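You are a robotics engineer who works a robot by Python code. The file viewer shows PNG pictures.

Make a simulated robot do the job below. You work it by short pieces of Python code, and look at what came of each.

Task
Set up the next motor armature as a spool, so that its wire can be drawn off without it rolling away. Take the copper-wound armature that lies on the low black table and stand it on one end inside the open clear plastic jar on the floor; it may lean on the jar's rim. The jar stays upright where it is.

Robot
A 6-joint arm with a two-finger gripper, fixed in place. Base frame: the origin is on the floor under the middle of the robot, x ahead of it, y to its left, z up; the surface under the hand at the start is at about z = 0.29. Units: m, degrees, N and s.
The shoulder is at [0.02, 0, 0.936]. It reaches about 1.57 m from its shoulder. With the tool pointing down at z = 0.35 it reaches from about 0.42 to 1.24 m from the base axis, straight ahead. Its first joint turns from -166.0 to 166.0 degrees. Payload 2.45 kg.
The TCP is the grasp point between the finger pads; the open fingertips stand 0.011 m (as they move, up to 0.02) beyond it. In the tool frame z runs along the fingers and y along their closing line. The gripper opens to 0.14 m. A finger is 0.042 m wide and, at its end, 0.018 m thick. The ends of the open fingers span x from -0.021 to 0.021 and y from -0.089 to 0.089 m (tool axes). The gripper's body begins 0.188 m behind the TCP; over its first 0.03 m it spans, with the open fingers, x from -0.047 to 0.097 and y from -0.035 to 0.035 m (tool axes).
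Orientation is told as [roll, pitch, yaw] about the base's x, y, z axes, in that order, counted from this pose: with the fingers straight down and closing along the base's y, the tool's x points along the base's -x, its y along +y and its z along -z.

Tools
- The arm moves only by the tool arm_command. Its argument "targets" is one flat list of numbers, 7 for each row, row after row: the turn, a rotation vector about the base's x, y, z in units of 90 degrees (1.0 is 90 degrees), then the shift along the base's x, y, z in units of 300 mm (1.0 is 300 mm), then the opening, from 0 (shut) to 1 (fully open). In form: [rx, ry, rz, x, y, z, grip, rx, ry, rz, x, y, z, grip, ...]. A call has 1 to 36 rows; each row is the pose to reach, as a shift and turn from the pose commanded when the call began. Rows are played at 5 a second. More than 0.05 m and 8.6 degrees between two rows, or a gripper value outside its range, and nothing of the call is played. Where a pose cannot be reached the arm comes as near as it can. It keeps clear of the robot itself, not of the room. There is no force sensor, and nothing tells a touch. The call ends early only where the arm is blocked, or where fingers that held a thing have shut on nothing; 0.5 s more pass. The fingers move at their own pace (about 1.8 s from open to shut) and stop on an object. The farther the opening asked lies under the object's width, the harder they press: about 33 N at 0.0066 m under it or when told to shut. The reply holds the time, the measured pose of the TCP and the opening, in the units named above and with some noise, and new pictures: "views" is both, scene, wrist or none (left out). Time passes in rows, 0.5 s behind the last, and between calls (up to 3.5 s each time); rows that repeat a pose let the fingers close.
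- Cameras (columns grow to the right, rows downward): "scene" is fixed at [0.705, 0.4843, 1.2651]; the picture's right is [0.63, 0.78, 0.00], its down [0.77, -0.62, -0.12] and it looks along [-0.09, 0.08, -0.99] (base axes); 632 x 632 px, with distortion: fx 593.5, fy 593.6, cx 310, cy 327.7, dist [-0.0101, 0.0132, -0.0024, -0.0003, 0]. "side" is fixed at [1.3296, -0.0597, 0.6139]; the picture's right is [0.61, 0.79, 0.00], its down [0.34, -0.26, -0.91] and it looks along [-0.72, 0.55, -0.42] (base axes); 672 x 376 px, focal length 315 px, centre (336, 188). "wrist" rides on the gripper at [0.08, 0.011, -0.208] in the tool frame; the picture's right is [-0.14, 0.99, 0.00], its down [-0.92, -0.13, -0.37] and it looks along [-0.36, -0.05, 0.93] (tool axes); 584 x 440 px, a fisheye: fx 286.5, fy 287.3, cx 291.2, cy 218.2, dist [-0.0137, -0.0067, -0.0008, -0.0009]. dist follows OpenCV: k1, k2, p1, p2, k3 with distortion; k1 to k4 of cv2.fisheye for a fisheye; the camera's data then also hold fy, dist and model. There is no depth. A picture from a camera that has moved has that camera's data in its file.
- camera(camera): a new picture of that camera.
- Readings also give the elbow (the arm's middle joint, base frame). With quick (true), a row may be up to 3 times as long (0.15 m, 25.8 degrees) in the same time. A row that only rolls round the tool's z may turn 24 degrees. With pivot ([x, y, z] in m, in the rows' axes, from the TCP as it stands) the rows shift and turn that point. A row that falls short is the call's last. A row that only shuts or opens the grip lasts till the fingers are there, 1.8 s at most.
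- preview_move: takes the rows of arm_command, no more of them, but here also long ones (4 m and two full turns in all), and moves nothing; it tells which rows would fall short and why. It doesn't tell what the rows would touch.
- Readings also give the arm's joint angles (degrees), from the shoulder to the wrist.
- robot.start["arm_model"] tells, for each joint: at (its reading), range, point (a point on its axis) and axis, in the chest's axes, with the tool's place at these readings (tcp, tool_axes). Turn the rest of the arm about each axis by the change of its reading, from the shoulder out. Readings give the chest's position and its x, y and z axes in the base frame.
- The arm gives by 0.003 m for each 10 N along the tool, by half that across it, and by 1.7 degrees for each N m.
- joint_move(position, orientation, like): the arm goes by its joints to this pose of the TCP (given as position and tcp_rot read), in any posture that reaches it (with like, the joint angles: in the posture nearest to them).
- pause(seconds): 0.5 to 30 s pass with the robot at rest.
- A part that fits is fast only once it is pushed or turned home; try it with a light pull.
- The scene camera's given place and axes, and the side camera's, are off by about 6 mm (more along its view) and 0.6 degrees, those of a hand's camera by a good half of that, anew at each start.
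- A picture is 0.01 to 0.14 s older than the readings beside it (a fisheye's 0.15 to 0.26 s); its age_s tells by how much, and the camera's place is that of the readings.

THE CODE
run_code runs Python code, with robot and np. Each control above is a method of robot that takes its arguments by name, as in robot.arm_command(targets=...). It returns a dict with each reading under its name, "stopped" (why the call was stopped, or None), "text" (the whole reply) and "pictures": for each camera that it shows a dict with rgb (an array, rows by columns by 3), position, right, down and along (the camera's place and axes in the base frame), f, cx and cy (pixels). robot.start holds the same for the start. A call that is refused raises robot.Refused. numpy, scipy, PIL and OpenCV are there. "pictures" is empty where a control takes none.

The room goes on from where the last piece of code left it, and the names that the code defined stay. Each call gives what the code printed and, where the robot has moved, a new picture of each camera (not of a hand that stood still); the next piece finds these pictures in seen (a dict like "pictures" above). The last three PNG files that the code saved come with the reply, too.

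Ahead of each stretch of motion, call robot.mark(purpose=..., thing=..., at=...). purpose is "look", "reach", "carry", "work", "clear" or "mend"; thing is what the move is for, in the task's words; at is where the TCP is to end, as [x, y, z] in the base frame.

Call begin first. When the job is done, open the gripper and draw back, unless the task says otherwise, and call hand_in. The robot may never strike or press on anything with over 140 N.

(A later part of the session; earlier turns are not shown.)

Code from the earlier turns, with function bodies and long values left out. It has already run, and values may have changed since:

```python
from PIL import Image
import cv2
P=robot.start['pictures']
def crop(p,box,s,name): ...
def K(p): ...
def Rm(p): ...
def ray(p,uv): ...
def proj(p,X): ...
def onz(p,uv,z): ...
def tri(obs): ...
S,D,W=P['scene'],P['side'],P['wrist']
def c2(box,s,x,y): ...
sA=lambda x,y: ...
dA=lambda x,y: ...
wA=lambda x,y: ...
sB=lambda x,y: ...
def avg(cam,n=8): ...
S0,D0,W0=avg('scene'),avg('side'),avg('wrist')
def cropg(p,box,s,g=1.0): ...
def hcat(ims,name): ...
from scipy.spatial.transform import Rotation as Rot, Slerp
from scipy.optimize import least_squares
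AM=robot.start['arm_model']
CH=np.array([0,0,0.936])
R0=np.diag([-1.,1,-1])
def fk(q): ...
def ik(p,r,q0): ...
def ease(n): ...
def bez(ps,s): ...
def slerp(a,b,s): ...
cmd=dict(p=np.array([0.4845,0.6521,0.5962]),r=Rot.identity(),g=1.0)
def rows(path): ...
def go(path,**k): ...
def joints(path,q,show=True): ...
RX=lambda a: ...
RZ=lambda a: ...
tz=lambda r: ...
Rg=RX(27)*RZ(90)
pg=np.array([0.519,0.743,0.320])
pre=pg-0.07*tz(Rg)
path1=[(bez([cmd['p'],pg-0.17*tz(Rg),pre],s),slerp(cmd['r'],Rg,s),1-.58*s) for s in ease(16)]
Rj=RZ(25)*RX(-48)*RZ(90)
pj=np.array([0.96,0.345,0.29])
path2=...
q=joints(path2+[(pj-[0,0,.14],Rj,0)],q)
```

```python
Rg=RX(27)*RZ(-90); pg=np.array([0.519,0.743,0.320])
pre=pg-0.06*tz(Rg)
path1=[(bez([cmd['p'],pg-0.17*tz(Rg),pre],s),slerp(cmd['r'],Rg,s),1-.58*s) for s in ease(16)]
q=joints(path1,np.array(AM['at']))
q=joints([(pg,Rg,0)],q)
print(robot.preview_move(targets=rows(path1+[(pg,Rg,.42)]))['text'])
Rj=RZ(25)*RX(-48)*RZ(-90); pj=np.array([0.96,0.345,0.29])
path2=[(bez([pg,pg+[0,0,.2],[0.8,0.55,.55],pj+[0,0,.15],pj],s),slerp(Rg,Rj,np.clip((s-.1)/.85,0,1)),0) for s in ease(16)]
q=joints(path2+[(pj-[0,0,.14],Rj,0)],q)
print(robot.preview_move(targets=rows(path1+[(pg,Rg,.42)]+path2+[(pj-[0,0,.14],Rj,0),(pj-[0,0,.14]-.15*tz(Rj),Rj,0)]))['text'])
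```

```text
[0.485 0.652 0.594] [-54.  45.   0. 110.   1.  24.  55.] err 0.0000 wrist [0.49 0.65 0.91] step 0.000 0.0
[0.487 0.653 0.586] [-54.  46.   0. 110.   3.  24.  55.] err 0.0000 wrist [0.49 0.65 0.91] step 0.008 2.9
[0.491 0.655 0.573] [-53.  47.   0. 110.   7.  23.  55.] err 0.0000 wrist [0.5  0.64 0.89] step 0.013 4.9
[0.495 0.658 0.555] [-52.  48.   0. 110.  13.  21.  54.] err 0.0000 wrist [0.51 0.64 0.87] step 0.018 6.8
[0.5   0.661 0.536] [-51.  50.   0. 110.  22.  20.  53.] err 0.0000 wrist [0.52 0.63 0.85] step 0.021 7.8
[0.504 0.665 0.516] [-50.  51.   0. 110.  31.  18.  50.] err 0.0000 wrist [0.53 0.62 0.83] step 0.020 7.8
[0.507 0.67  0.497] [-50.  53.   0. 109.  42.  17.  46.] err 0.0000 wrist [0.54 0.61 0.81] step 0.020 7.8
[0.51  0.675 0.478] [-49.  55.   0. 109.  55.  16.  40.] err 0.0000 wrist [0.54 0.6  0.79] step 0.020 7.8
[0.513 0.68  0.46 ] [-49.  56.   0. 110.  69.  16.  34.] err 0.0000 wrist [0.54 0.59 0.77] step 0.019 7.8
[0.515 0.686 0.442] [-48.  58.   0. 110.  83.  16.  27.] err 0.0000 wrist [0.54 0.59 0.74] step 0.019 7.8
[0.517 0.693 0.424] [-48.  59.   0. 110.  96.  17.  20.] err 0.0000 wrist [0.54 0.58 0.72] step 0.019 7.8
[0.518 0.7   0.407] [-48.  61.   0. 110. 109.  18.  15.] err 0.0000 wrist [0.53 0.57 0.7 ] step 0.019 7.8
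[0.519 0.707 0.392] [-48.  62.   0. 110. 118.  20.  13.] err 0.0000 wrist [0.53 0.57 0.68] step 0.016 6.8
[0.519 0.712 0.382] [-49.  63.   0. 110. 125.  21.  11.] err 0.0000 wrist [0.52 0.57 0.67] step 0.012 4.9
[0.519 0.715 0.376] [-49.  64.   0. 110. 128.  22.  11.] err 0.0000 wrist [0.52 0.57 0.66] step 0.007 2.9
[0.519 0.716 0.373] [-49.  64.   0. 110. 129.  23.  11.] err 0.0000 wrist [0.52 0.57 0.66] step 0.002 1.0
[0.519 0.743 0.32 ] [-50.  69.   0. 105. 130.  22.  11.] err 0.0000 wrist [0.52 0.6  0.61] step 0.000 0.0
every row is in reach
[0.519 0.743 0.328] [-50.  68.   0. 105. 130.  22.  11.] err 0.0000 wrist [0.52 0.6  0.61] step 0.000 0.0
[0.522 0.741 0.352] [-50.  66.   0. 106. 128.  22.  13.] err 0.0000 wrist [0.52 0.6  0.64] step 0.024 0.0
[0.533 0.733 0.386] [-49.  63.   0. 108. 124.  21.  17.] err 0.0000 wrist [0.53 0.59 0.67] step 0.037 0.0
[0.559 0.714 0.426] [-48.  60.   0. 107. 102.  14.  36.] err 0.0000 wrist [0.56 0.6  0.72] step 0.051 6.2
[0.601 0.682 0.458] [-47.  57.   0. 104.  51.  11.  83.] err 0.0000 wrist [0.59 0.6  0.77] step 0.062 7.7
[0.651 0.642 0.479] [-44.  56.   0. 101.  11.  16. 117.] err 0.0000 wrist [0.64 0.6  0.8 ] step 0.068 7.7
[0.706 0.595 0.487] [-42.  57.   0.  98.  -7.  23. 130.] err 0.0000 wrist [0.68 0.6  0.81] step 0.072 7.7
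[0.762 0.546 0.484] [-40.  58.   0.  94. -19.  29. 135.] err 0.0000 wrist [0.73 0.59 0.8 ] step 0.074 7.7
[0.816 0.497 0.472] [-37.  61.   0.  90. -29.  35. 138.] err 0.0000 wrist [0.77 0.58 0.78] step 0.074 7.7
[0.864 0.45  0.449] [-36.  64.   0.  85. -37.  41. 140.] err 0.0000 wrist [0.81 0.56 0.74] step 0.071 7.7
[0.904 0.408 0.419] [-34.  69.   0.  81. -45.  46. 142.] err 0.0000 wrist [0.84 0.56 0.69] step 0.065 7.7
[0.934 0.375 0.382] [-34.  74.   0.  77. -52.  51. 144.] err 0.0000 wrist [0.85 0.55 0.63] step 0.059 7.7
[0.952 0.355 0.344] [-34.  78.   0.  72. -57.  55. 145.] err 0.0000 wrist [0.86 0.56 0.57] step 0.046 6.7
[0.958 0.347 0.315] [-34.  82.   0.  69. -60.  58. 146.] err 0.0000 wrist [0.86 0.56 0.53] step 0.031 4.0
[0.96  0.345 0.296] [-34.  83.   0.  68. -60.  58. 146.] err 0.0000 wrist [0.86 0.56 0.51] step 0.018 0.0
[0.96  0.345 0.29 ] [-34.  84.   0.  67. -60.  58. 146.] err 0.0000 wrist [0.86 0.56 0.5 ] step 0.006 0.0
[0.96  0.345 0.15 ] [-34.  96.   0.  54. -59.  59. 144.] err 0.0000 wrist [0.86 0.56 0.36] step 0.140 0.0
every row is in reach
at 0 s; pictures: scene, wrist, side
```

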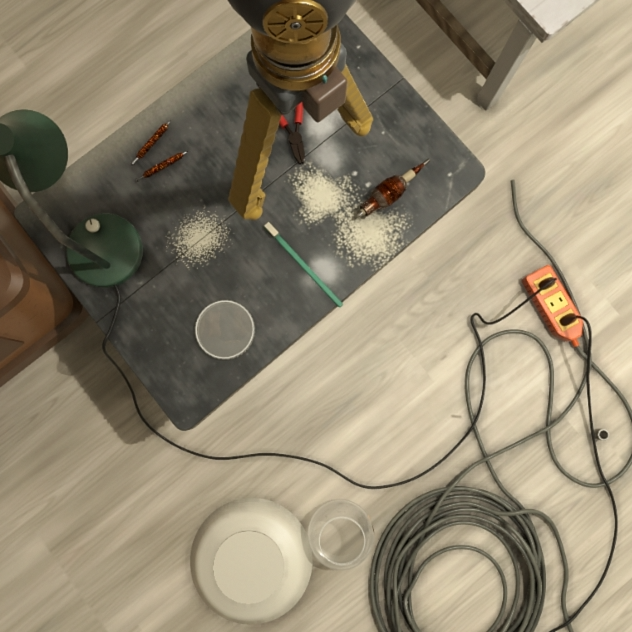

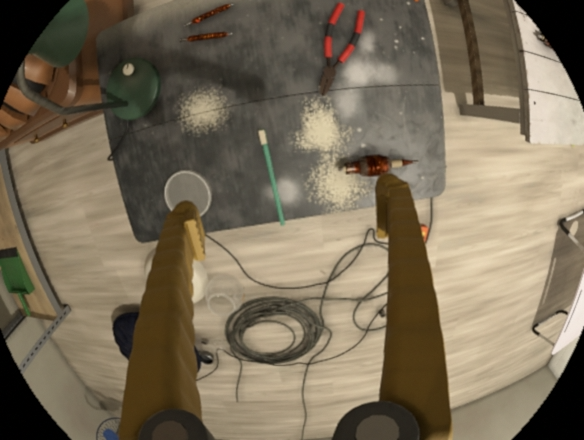

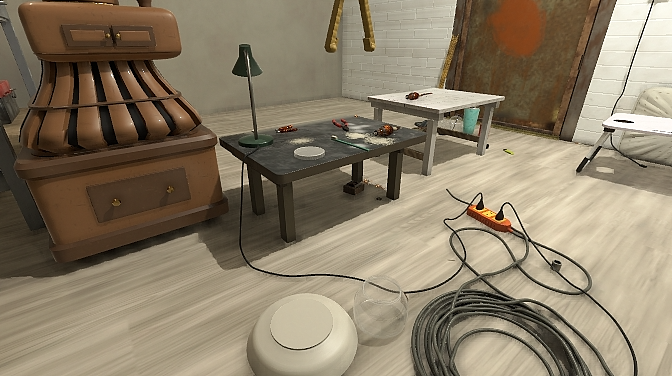

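```python
robot.mark(purpose="reach",thing="copper-wound armature",at=[float(x) for x in pg])
path1=[(p,r,1-.66*s) for (p,r,g),s in zip(path1,ease(16))]
res=go(path1)
S1,D1,W1=avg('scene'),avg('side'),avg('wrist')
cropg(W1,(190,60,390,300),5,.8).save('a.png')
cropg(S1,(290,130,450,270),7,.8).save('b.png')
cropg(D1,(330,80,420,160),11,.8).save('c.png')
print({a:b for a,b in W1.items() if a!='rgb'})
```

```text
time: 3.7
position: [0.519, 0.7154, 0.3726]
tcp_rot: [0.1, 26.9, -89.9]
finger_gap: 0.0488
joint angles: [-48.9, 64.0, 0.0, 109.8, 129.3, 22.5, 10.6]
elbow: [0.4467, 0.4909, 1.1996]
joints allow a turn about the tool's z of: [160.0, -180.0]
chest position: [0.0008, 0.0003, 0.9359]
chest axes: [[1.0, -0.0002, -0.0001], [0.0002, 1.0, -0.0002], [0.0001, 0.0002, 1.0]]
{'position': array([0.531 , 0.6947, 0.5945]), 'right': array([ 0.9906, -0.1223, -0.0607]), 'down': array([-0.1274, -0.988 , -0.0879]), 'along': array([-0.0492,  0.0948, -0.9942]), 'f': 286.5, 'cx': 291.2, 'cy': 218.2, 'fy': 287.3, 'dist': array([-0.0137, -0.0067, -0.0008, -0.0009]), 'model': 'fisheye', 'age_s': 0.183}
at 4 s; pictures: scene, wrist, side, a.png, b.png, c.png
```

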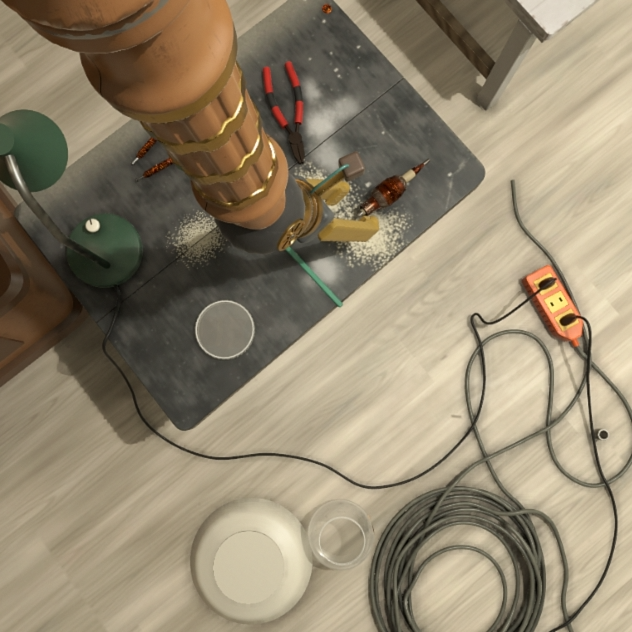

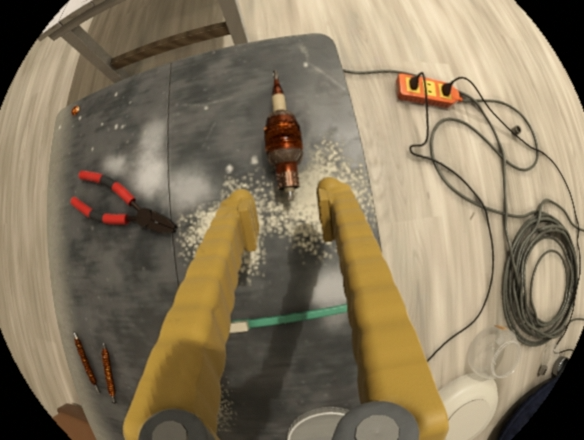

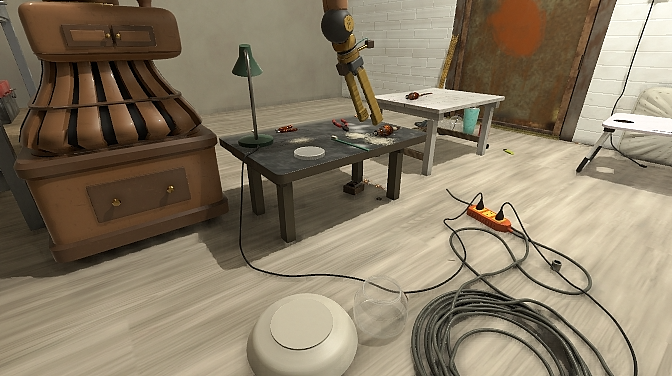

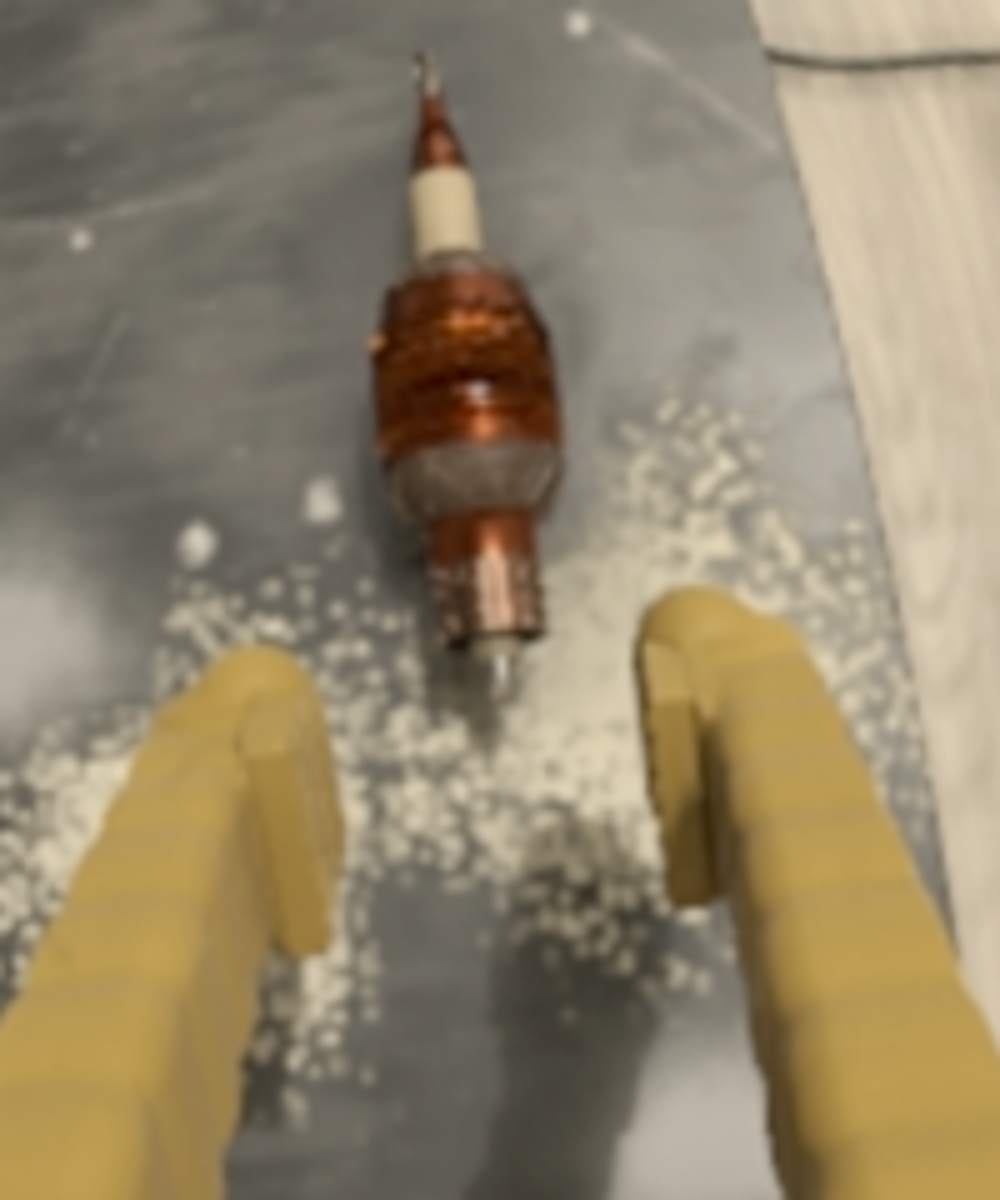

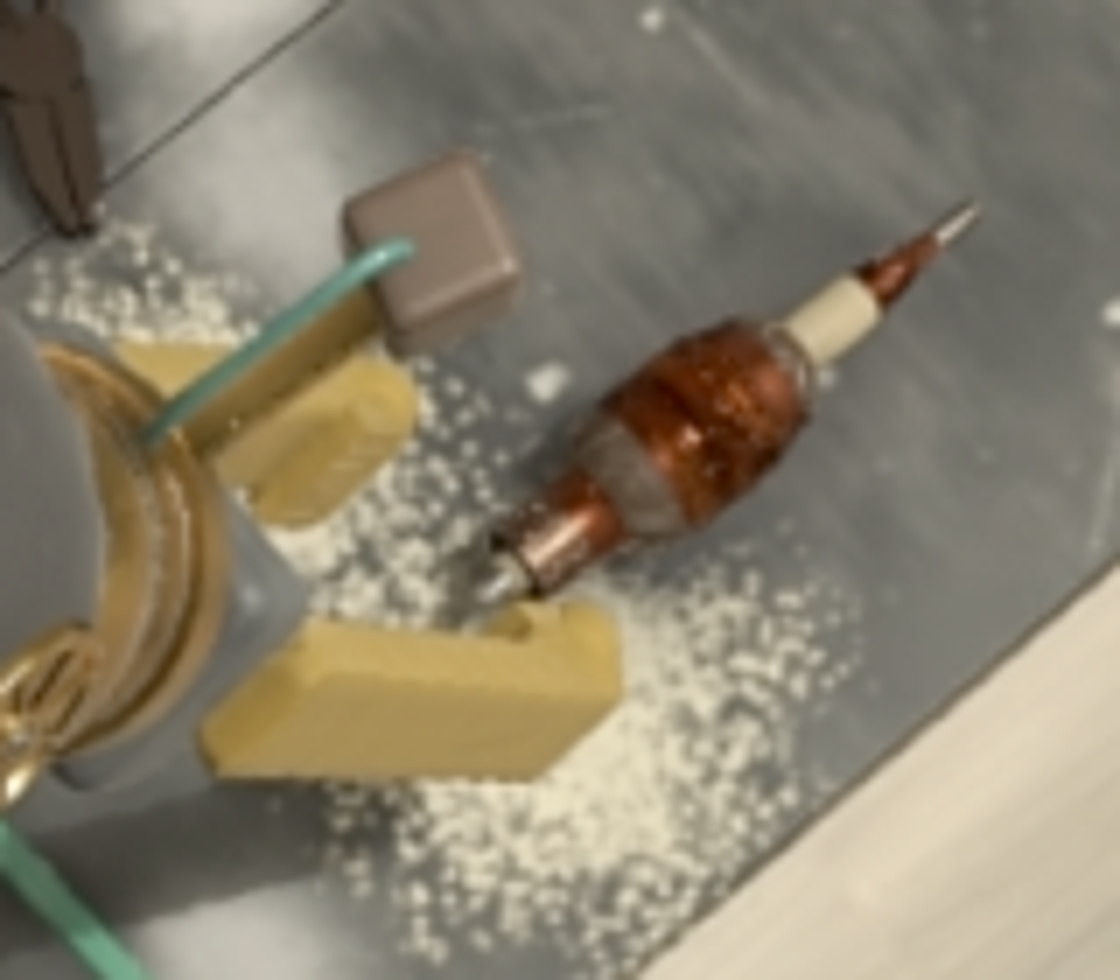

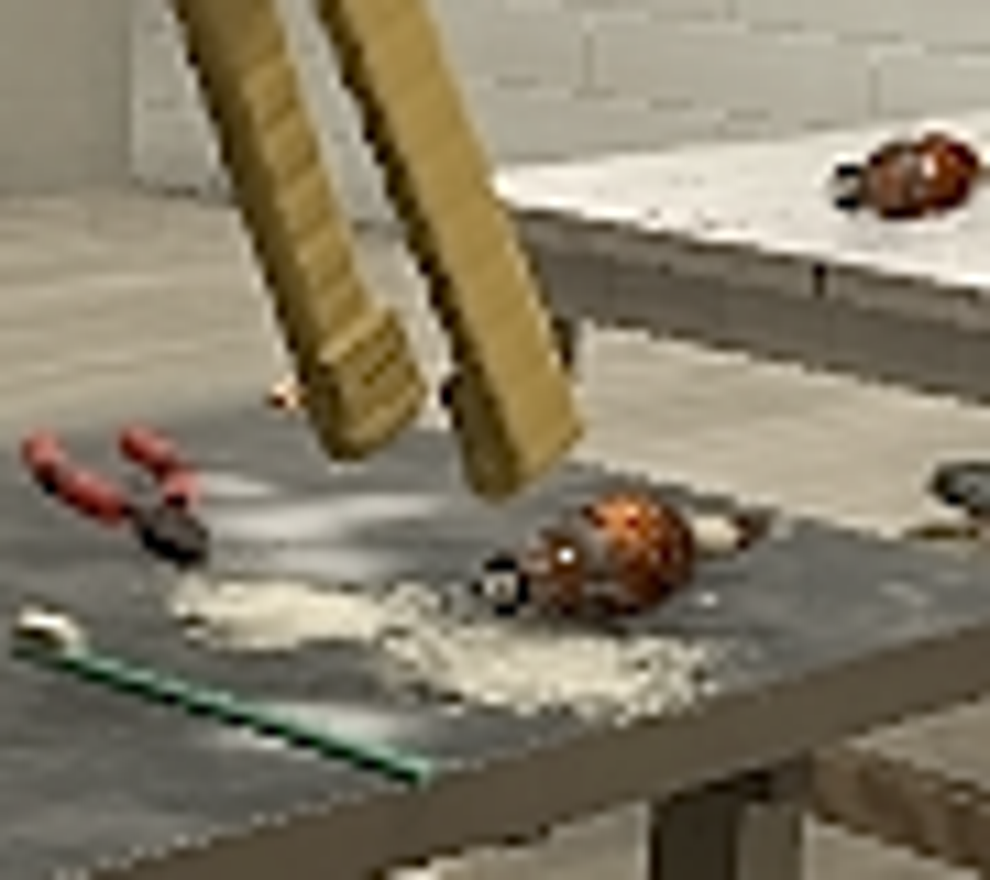

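```python
def ortho(p,z,x0,x1,y0,y1,res):
    xs=np.arange(x0,x1,res);ys=np.arange(y0,y1,res)
    G=np.stack(np.meshgrid(xs,ys,indexing='ij'),-1);X=np.c_[G.reshape(-1,2),np.full(G.shape[0]*G.shape[1],z)]
    uv=proj(p,X).reshape(len(xs),len(ys),2).astype(np.float32)
    return cv2.remap(p['rgb'],uv[...,0],uv[...,1],cv2.INTER_CUBIC)
def prep(a,s=1.2):
    g=np.log(a.astype(np.float32).mean(2)+20);return cv2.GaussianBlur(g,(0,0),s)-cv2.GaussianBlur(g,(0,0),7)
def match(pa,pb,z,box,res,h=14,m=8,thr=.85,step=14):
    A=prep(ortho(pa,z,*box,res));B=prep(ortho(pb,z,*box,res));out=[]
    for i in range(h+m,A.shape[0]-h-m-1,step):
        for j in range(h+m,A.shape[1]-h-m-1,step):
            T=A[i-h:i+h+1,j-h:j+h+1];gy,gx=np.gradient(T)
            ev=np.linalg.eigvalsh(np.array([[(gx*gx).mean(),(gx*gy).mean()],[(gx*gy).mean(),(gy*gy).mean()]]))
            if ev[0]<.12*ev[1] or ev[0]<2e-6: continue
            c=cv2.matchTemplate(B[i-h-m:i+h+m+1,j-h-m:j+h+m+1],T,cv2.TM_CCOEFF_NORMED)
            a,b=np.unravel_index(c.argmax(),c.shape)
            if c[a,b]<thr or min(a,b)==0 or max(a,b)==2*m: continue
            da=.5*(c[a-1,b]-c[a+1,b])/(c[a-1,b]-2*c[a,b]+c[a+1,b]);db=.5*(c[a,b-1]-c[a,b+1])/(c[a,b-1]-2*c[a,b]+c[a,b+1])
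            Xa=np.array([box[0]+i*res,box[2]+j*res,z]);Xb=Xa+res*np.array([a+da-m,b+db-m,0])
            out.append((tuple(np.round(Xa,4)),proj(pa,Xa),proj(pb,Xb)))
    return out
views=dict(S0=S0,D0=D0,W0=W0,W1=W1)
tracks={}
def addview(n):
    for z,box,res in [(0.289,(0.13,0.62,0.29,0.97),.0015),(0.003,(0.62,1.35,0.1,1.2),.0025)]:
        mm=match(S0,views[n],z,box,res);print(n,z,len(mm))
        for X,ua,ub in mm: tracks.setdefault(X,{'S0':ua})[n]=ub
for n in ('D0','W0','W1'): addview(n)
def corr(p,c):
    q=dict(p);R=Rm(p);q['position']=p['position']+c[:3]@R
    R2=Rot.from_rotvec(c[3:]).as_matrix().T@R;q['right'],q['down'],q['along']=R2;return q
IDX=dict(S=0,D=6,W=12)
def ba():
    keys=list(tracks);N=len(keys)
    ob={n:([i for i,k in enumerate(keys) if n in tracks[k]],np.array([tracks[k][n] for k in keys if n in tracks[k]])) for n in views}
    ist=np.array([k[2]>.1 for k in keys])
    def f(x,ret=False):
        A=np.zeros((N,3,3));b=np.zeros((N,3));cs={}
        for n,(ii,uv) in ob.items():
            if len(ii)<2: continue
            p=cs[n]=corr(views[n],x[IDX[n[0]]:IDX[n[0]]+6]);d=ray(p,uv)
            w=(p['f']/np.linalg.norm(np.array(keys)[ii]-p['position'],axis=1))**2
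            M=(np.eye(3)-d[:,:,None]*d[:,None,:])*w[:,None,None];A[ii]+=M;b[ii]+=M@p['position']
        z=np.where(ist,x[18],0.003);wz=(.3/.003)**2
        A[:,2,2]+=wz;b[:,2]+=wz*z
        X=np.linalg.solve(A,b[...,None])[...,0]
        r=[((proj(cs[n],X[ob[n][0]])-ob[n][1])/.3).ravel() for n in cs]+[(X[:,2]-z)/.003]
        if ret: return X,r
        r=np.concatenate(r);r=np.sign(r)*np.sqrt(np.log1p(r*r))
        sg=np.r_[[.004,.004,.007],[.007]*3,[.004,.004,.007],[.007]*3,[.002,.002,.004],[.004]*3]
        return np.r_[r,x[:18]/sg]
    s=least_squares(f,np.r_[np.zeros(18),.289],x_scale=.003)
    X,r=f(s.x,True);print(s.x[:18].reshape(3,6),s.x[18],[round(float(np.median(np.abs(a))),2) for a in r])
    print('sd',np.sqrt(np.diag(np.linalg.inv(s.jac.T@s.jac))))
    return s.x
cal=ba()
C=lambda p,t:corr(p,cal[IDX[t]:IDX[t]+6])
Sc,Dc,W0c,W1c=C(S0,'S'),C(D0,'D'),C(W0,'W'),C(W1,'W')
w1=lambda x,y:c2((190,60),5,x,y)
print('tip',tri([(Sc,sA(797,233)),(W0c,wA(888,276)),(W1c,w1(423,50))]))
print('comm end',tri([(Sc,sA(268,652)),(W0c,wA(238,350)),(Dc,dA(505,296)),(W1c,w1(495,641))]))
print('dot',tri([(Sc,sA(303,437)),(W0c,wA(388,138)),(W1c,w1(321,501))]))
print('dot',tri([(Sc,sA(197,347)),(W0c,wA(353,3)),(W1c,w1(197,543))]))
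print('dot',tri([(Sc,sA(958,355)),(W0c,wA(924,430)),(W1c,w1(577,22))]))
print(onz(W1c,[w1(*a) for a in [(443,645),(547,632),(428,530),(538,517),(503,700),(377,440),(563,420),(412,180),(473,172)]],.308))
print('rim',tri([(Sc,c2((280,470),8,497,566)),(Dc,c2((320,250),8,495,318))]))
```

```text
D0 0.289 31
D0 0.003 64
W0 0.289 236
W0 0.003 63
W1 0.289 116
W1 0.003 85
[[ 0.0073  0.0045  0.0055  0.0036 -0.0069  0.0007]
 [-0.0021  0.0014 -0.0066  0.0063 -0.0013  0.0074]
 [ 0.0038  0.0069  0.0002  0.0055 -0.0001 -0.0006]] 0.2947415142482807 [0.21, 0.3, 0.18, 0.33, 0.24]
sd [0.001  0.001  0.0013 0.0011 0.0007 0.002  0.0024 0.0018 0.0017 0.0016
 0.002  0.0012 0.0002 0.0003 0.0009 0.0006 0.0004 0.002  0.0008]
tip (array([0.5209, 0.8898, 0.3111]), [array([ 0.2, -0.2]), array([0.2, 0.4]), array([-0.3,  0.7])])
comm end (array([0.5215, 0.747 , 0.3136]), [array([ 0.6, -0.4]), array([-0.7,  0.1]), array([-0.2,  0.1]), array([ 0.2, -0.7])])
dot (array([0.4857, 0.7873, 0.2927]), [array([ 0., -0.]), array([0.2, 0. ]), array([0. , 0.3])])
dot (array([0.4572, 0.7816, 0.2954]), [array([0.1, 0. ]), array([-0.,  0.]), array([-0.1,  0. ])])
dot (array([0.5594, 0.906 , 0.2931]), [array([ 0., -0.]), array([0.1, 0.1]), array([-0.1,  0.2])])
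[[0.5103 0.7481 0.308 ]
 [0.5317 0.7479 0.308 ]
 [0.51   0.7727 0.308 ]
 [0.5329 0.7723 0.308 ]
 [0.5211 0.7352 0.308 ]
 [0.5014 0.7942 0.308 ]
 [0.5409 0.7929 0.308 ]
 [0.5152 0.8565 0.308 ]
 [0.529  0.8563 0.308 ]]
rim (array([0.9486, 0.3632, 0.0936]), [array([-0.2, -0. ]), array([0.2, 0. ])])
at 4 s; pictures: none, as the robot has not moved
```

```python
def toolpts(p,r,X): return p+r.apply(np.array(X)@R0.T)
def overlay(p,box,s,polys,g=.8):
    im=np.array(cropg(p,box,s,g))
    for cam,X,col in polys:
        uv=(np.atleast_2d(proj(cam,X))+.5-box[:2])*s
        cv2.polylines(im,[np.round(uv*16).astype(np.int32)],False,col,1,cv2.LINE_AA,4)
    return Image.fromarray(im)
def pads(p,r,gap,zt=.019):
    return [toolpts(p,r,[(.021,y,zt),(-.021,y,zt),(-.021,y,zt-.04),(.021,y,zt-.04),(.021,y,zt)]) for y in (-gap/2,gap/2)]
p1=np.array(res['position']);r1=Rot.from_euler('xyz',res['tcp_rot'],degrees=True)
print(np.degrees((r1*Rg.inv()).as_rotvec()))
pd=pads(p1,r1,.0488)
for nm,p,t,box,s in [('a.png',W1,'W',(210,160,370,270),7),('b.png',S1,'S',(310,165,400,255),11),('c.png',D1,'D',(345,95,400,140),20)]:
    overlay(p,box,s,[(p,x,(255,0,0)) for x in pd]+[(C(p,t),x,(0,255,255)) for x in pd]).save(nm)
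for nm,p,pp,rr in (('W0',W0,np.array([0.4846,0.6519,0.5965]),Rot.identity()),('W1',W1,p1,r1)):
    T=rr.as_matrix()@R0;print(nm,(p['position']-pp)@T,Rm(p)@T)
```

```text
[-0.0999 -0.0892  0.0547]
W0 [ 0.0797  0.0121 -0.2061] [[-0.1383  0.9904  0.0011]
 [-0.921  -0.1283 -0.3678]
 [-0.3642 -0.0519  0.9299]]
W1 [ 0.0819  0.0123 -0.2072] [[-0.1381  0.9904 -0.0003]
 [-0.9207 -0.1285 -0.3687]
 [-0.3652 -0.0507  0.9295]]
at 4 s; pictures: a.png, b.png, c.png
```

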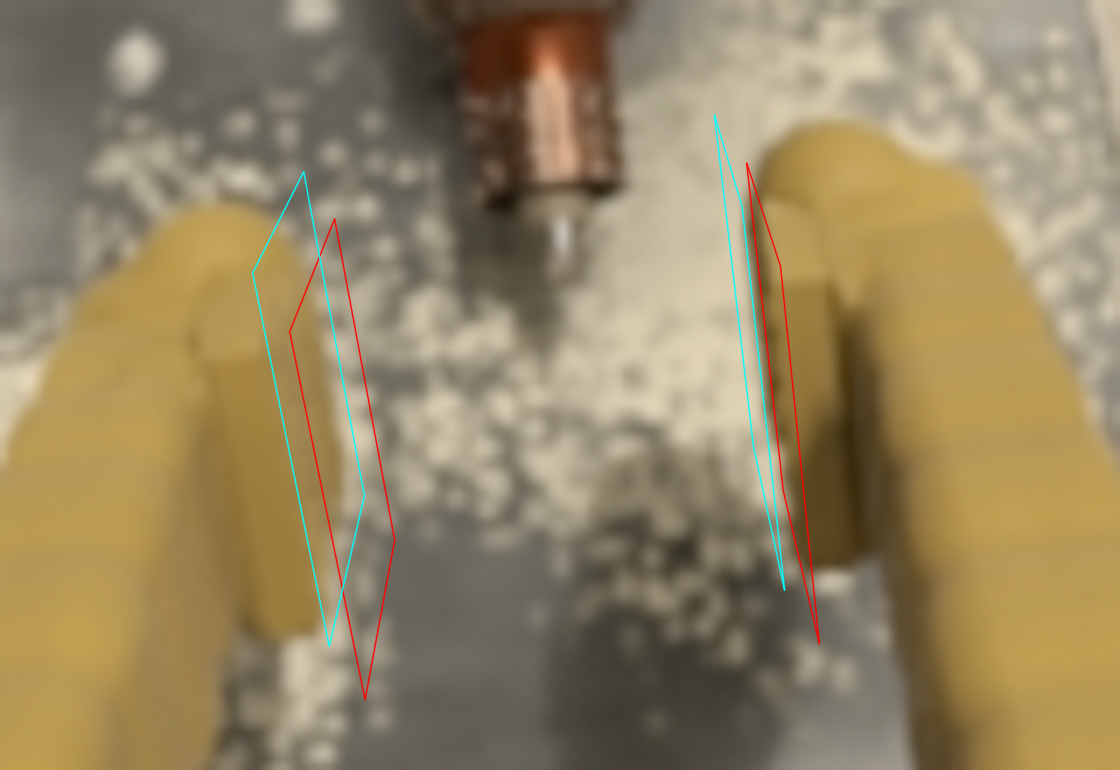

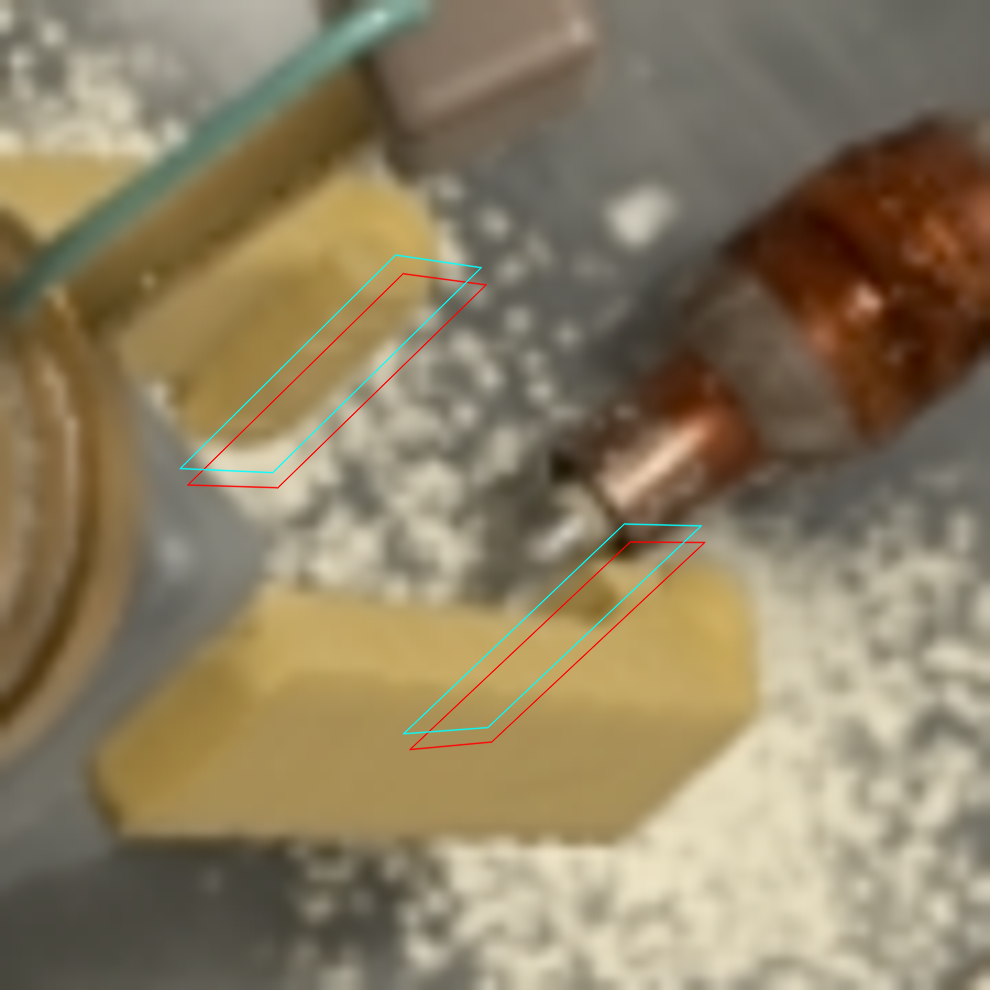

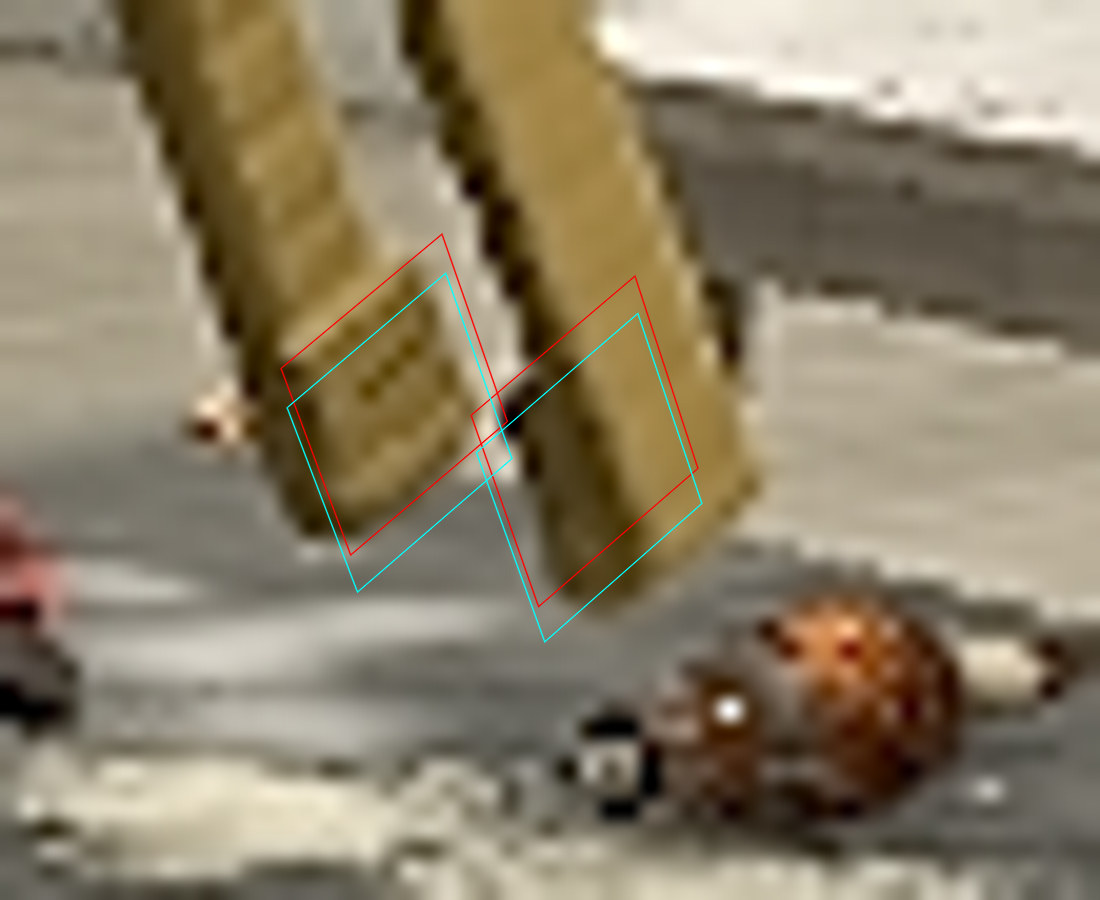

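```python
rng=np.random.default_rng(0);sph=rng.normal(size=(600,3));sph/=np.linalg.norm(sph,axis=1,keepdims=True)
def hull(cam,X):
    uv=proj(cam,X).astype(np.float32);i=cv2.convexHull(uv,returnPoints=False).ravel();return X[np.r_[i,i[0]]]
def tips(cam,p,r,gap,zt,col):
    o=[]
    for sy in(-1,1):
        X=np.vstack([sph*.009+[sx*.012,sy*(gap/2+.0093),zt-.009] for sx in(-1,1)])
        o.append((cam,hull(cam,toolpts(p,r,X)),col))
    return o
p0=np.array([0.4846,0.6519,0.5965]);r0=Rot.identity()
def both(p,t,pp,rr,gap,zt): return tips(p,pp,rr,gap,zt,(255,0,0))+tips(C(p,t),pp,rr,gap,zt,(0,255,255))
hcat([overlay(W0,(160,185,215,240),7,both(W0,'W',p0,r0,.1404,.011)),overlay(W0,(365,160,420,215),7,both(W0,'W',p0,r0,.1404,.011)),overlay(W1,(215,165,360,240),5,both(W1,'W',pre,Rg,.0488,.019))],'a.png')
hcat([overlay(S0,(220,180,280,230),8,both(S0,'S',p0,r0,.1404,.011)),overlay(S0,(330,95,385,145),8,both(S0,'S',p0,r0,.1404,.011)),overlay(S1,(315,170,390,250),8,both(S1,'S',pre,Rg,.0488,.019))],'b.png')
hcat([overlay(D0,(318,25,382,60),12,both(D0,'D',p0,r0,.1404,.011)),overlay(D1,(350,100,395,140),16,both(D1,'D',pre,Rg,.0488,.019))],'c.png')
for i in range(4):
    a=robot.camera(camera='wrist');print(a.keys(),a['pictures']['wrist']['position'])
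```

```text
dict_keys(['stopped', 'text', 'taken', 'pictures']) [0.531  0.6947 0.5945]
dict_keys(['stopped', 'text', 'taken', 'pictures']) [0.531  0.6947 0.5945]
dict_keys(['stopped', 'text', 'taken', 'pictures']) [0.531  0.6947 0.5945]
dict_keys(['stopped', 'text', 'taken', 'pictures']) [0.531  0.6947 0.5945]
at 4 s; pictures: a.png, b.png, c.png
```

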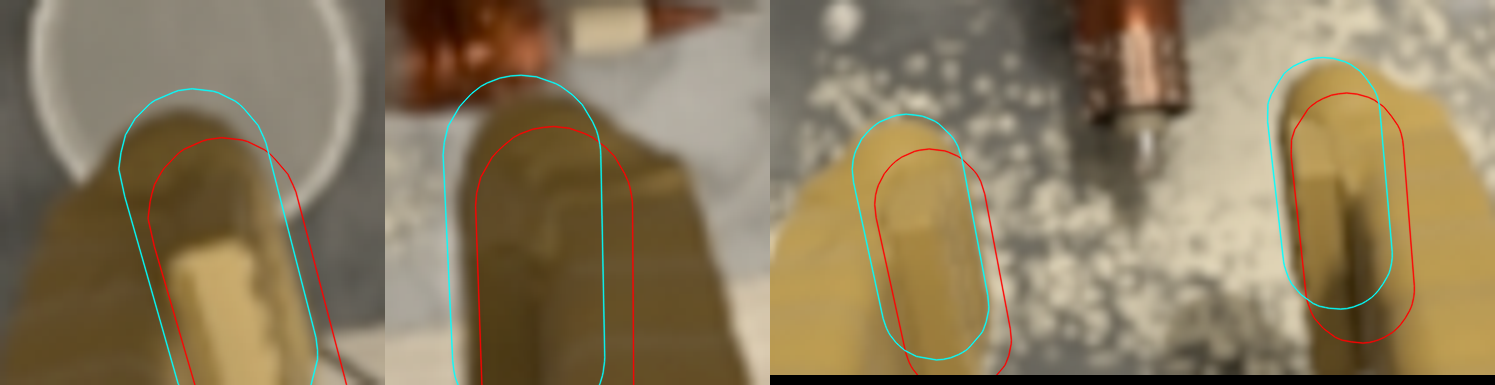

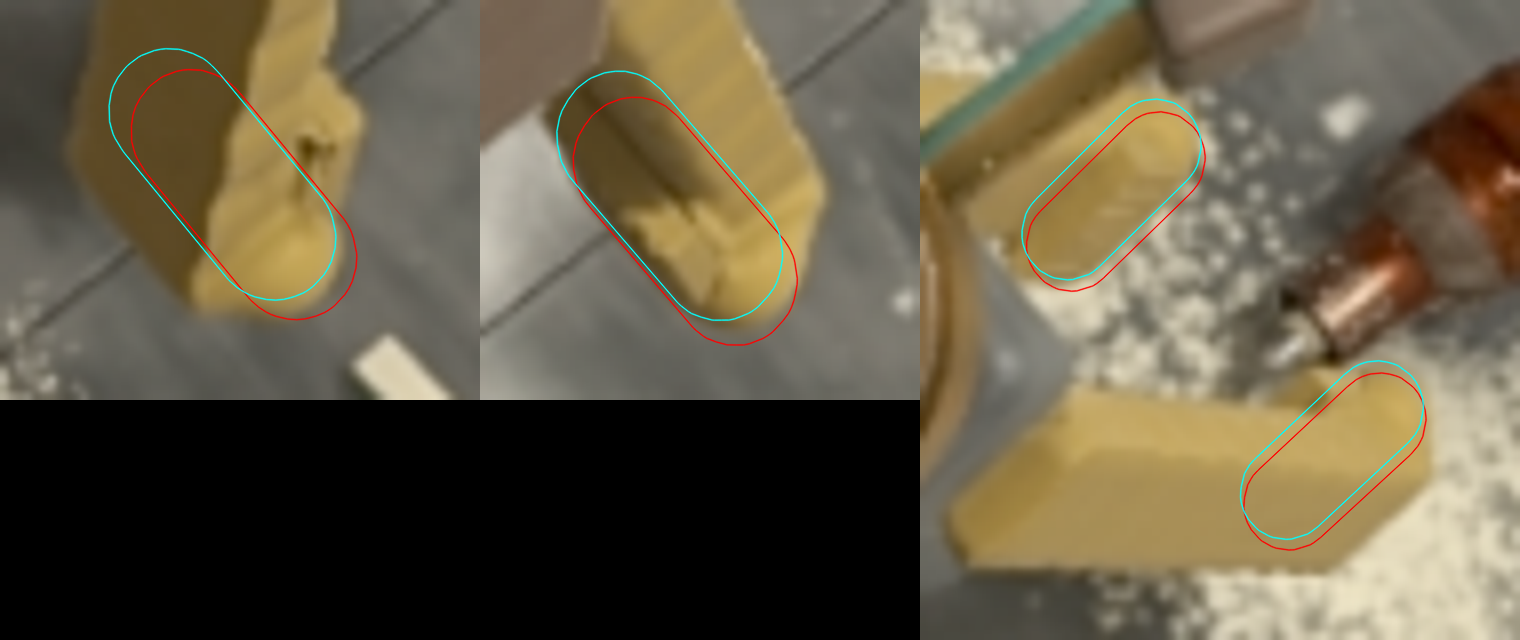

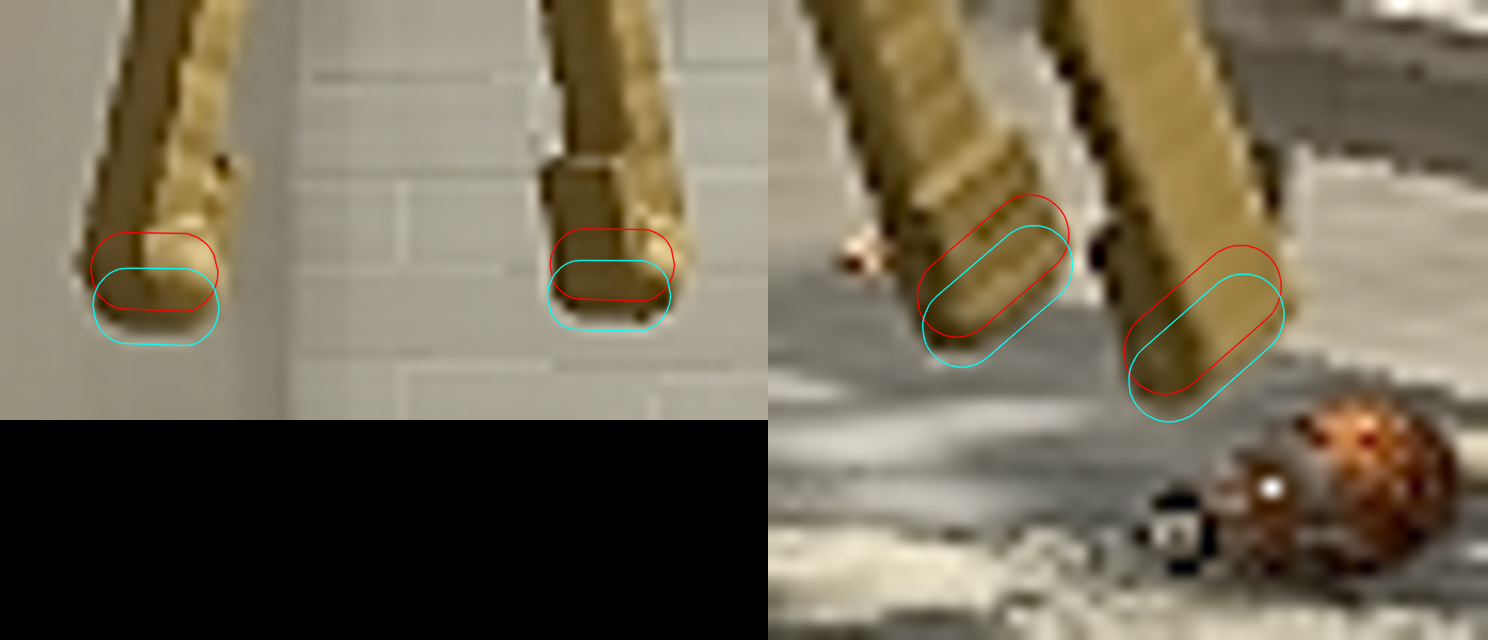

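```python
cal[:18]*=.6
Rg=RX(16)*RZ(-90); pg=np.array([0.5205,0.747,0.3178])
path=[(bez([cmd['p'],pg-0.025*tz(Rg),pg],s),slerp(cmd['r'],Rg,s),.34-.05*s) for s in ease(8)]
q=joints(path,np.array(res['joint angles']))
t=robot.preview_move(targets=rows(path))['text'];print(t)
if 'every row' in t:
    robot.mark(purpose="reach",thing="copper-wound armature",at=[float(x) for x in pg])
    res=go(path)
    S2,D2,W2=avg('scene'),avg('side'),avg('wrist')
    cropg(W2,(200,50,380,280),5,.8).save('a.png')
    cropg(S2,(310,140,440,250),8,.8).save('b.png')
    cropg(D2,(350,105,410,150),18,.8).save('c.png')
```

```text
[0.519 0.718 0.371] [-49.  64.   0. 109. 129.  22.  11.] err 0.0000 wrist [0.52 0.57 0.66] step 0.000 0.0
[0.519 0.723 0.363] [-50.  65.   0. 108. 127.  20.  14.] err 0.0000 wrist [0.52 0.59 0.65] step 0.010 1.4
[0.52  0.73  0.353] [-50.  65.   0. 106. 124.  18.  18.] err 0.0000 wrist [0.52 0.6  0.65] step 0.012 1.8
[0.52  0.736 0.344] [-51.  66.   0. 105. 120.  15.  22.] err 0.0000 wrist [0.52 0.62 0.64] step 0.011 1.8
[0.52  0.74  0.335] [-52.  67.   0. 103. 114.  13.  29.] err 0.0000 wrist [0.52 0.63 0.64] step 0.010 1.8
[0.52  0.744 0.326] [-52.  67.   0. 102. 106.  11.  37.] err 0.0000 wrist [0.52 0.65 0.63] step 0.009 1.8
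[0.52  0.746 0.32 ] [-53.  68.   0. 100.  99.  10.  45.] err 0.0000 wrist [0.52 0.66 0.63] step 0.007 1.4
[0.52  0.747 0.318] [-53.  68.   0. 100.  96.  10.  48.] err 0.0000 wrist [0.52 0.66 0.63] step 0.002 0.5
every row is in reach
time: 5.9
position: [0.5215, 0.7474, 0.3158]
tcp_rot: [-0.2, 16.2, -90.0]
finger_gap: 0.04
joint angles: [-52.7, 68.1, 0.0, 100.0, 94.9, 9.9, 48.7]
elbow: [0.4241, 0.5331, 1.1512]
joints allow a turn about the tool's z of: [130.0, -220.0]
chest position: [0.0008, 0.0003, 0.9359]
chest axes: [[1.0, -0.0002, -0.0001], [0.0002, 1.0, -0.0002], [0.0001, 0.0002, 1.0]]
at 6 s; pictures: scene, wrist, side, a.png, b.png, c.png
```

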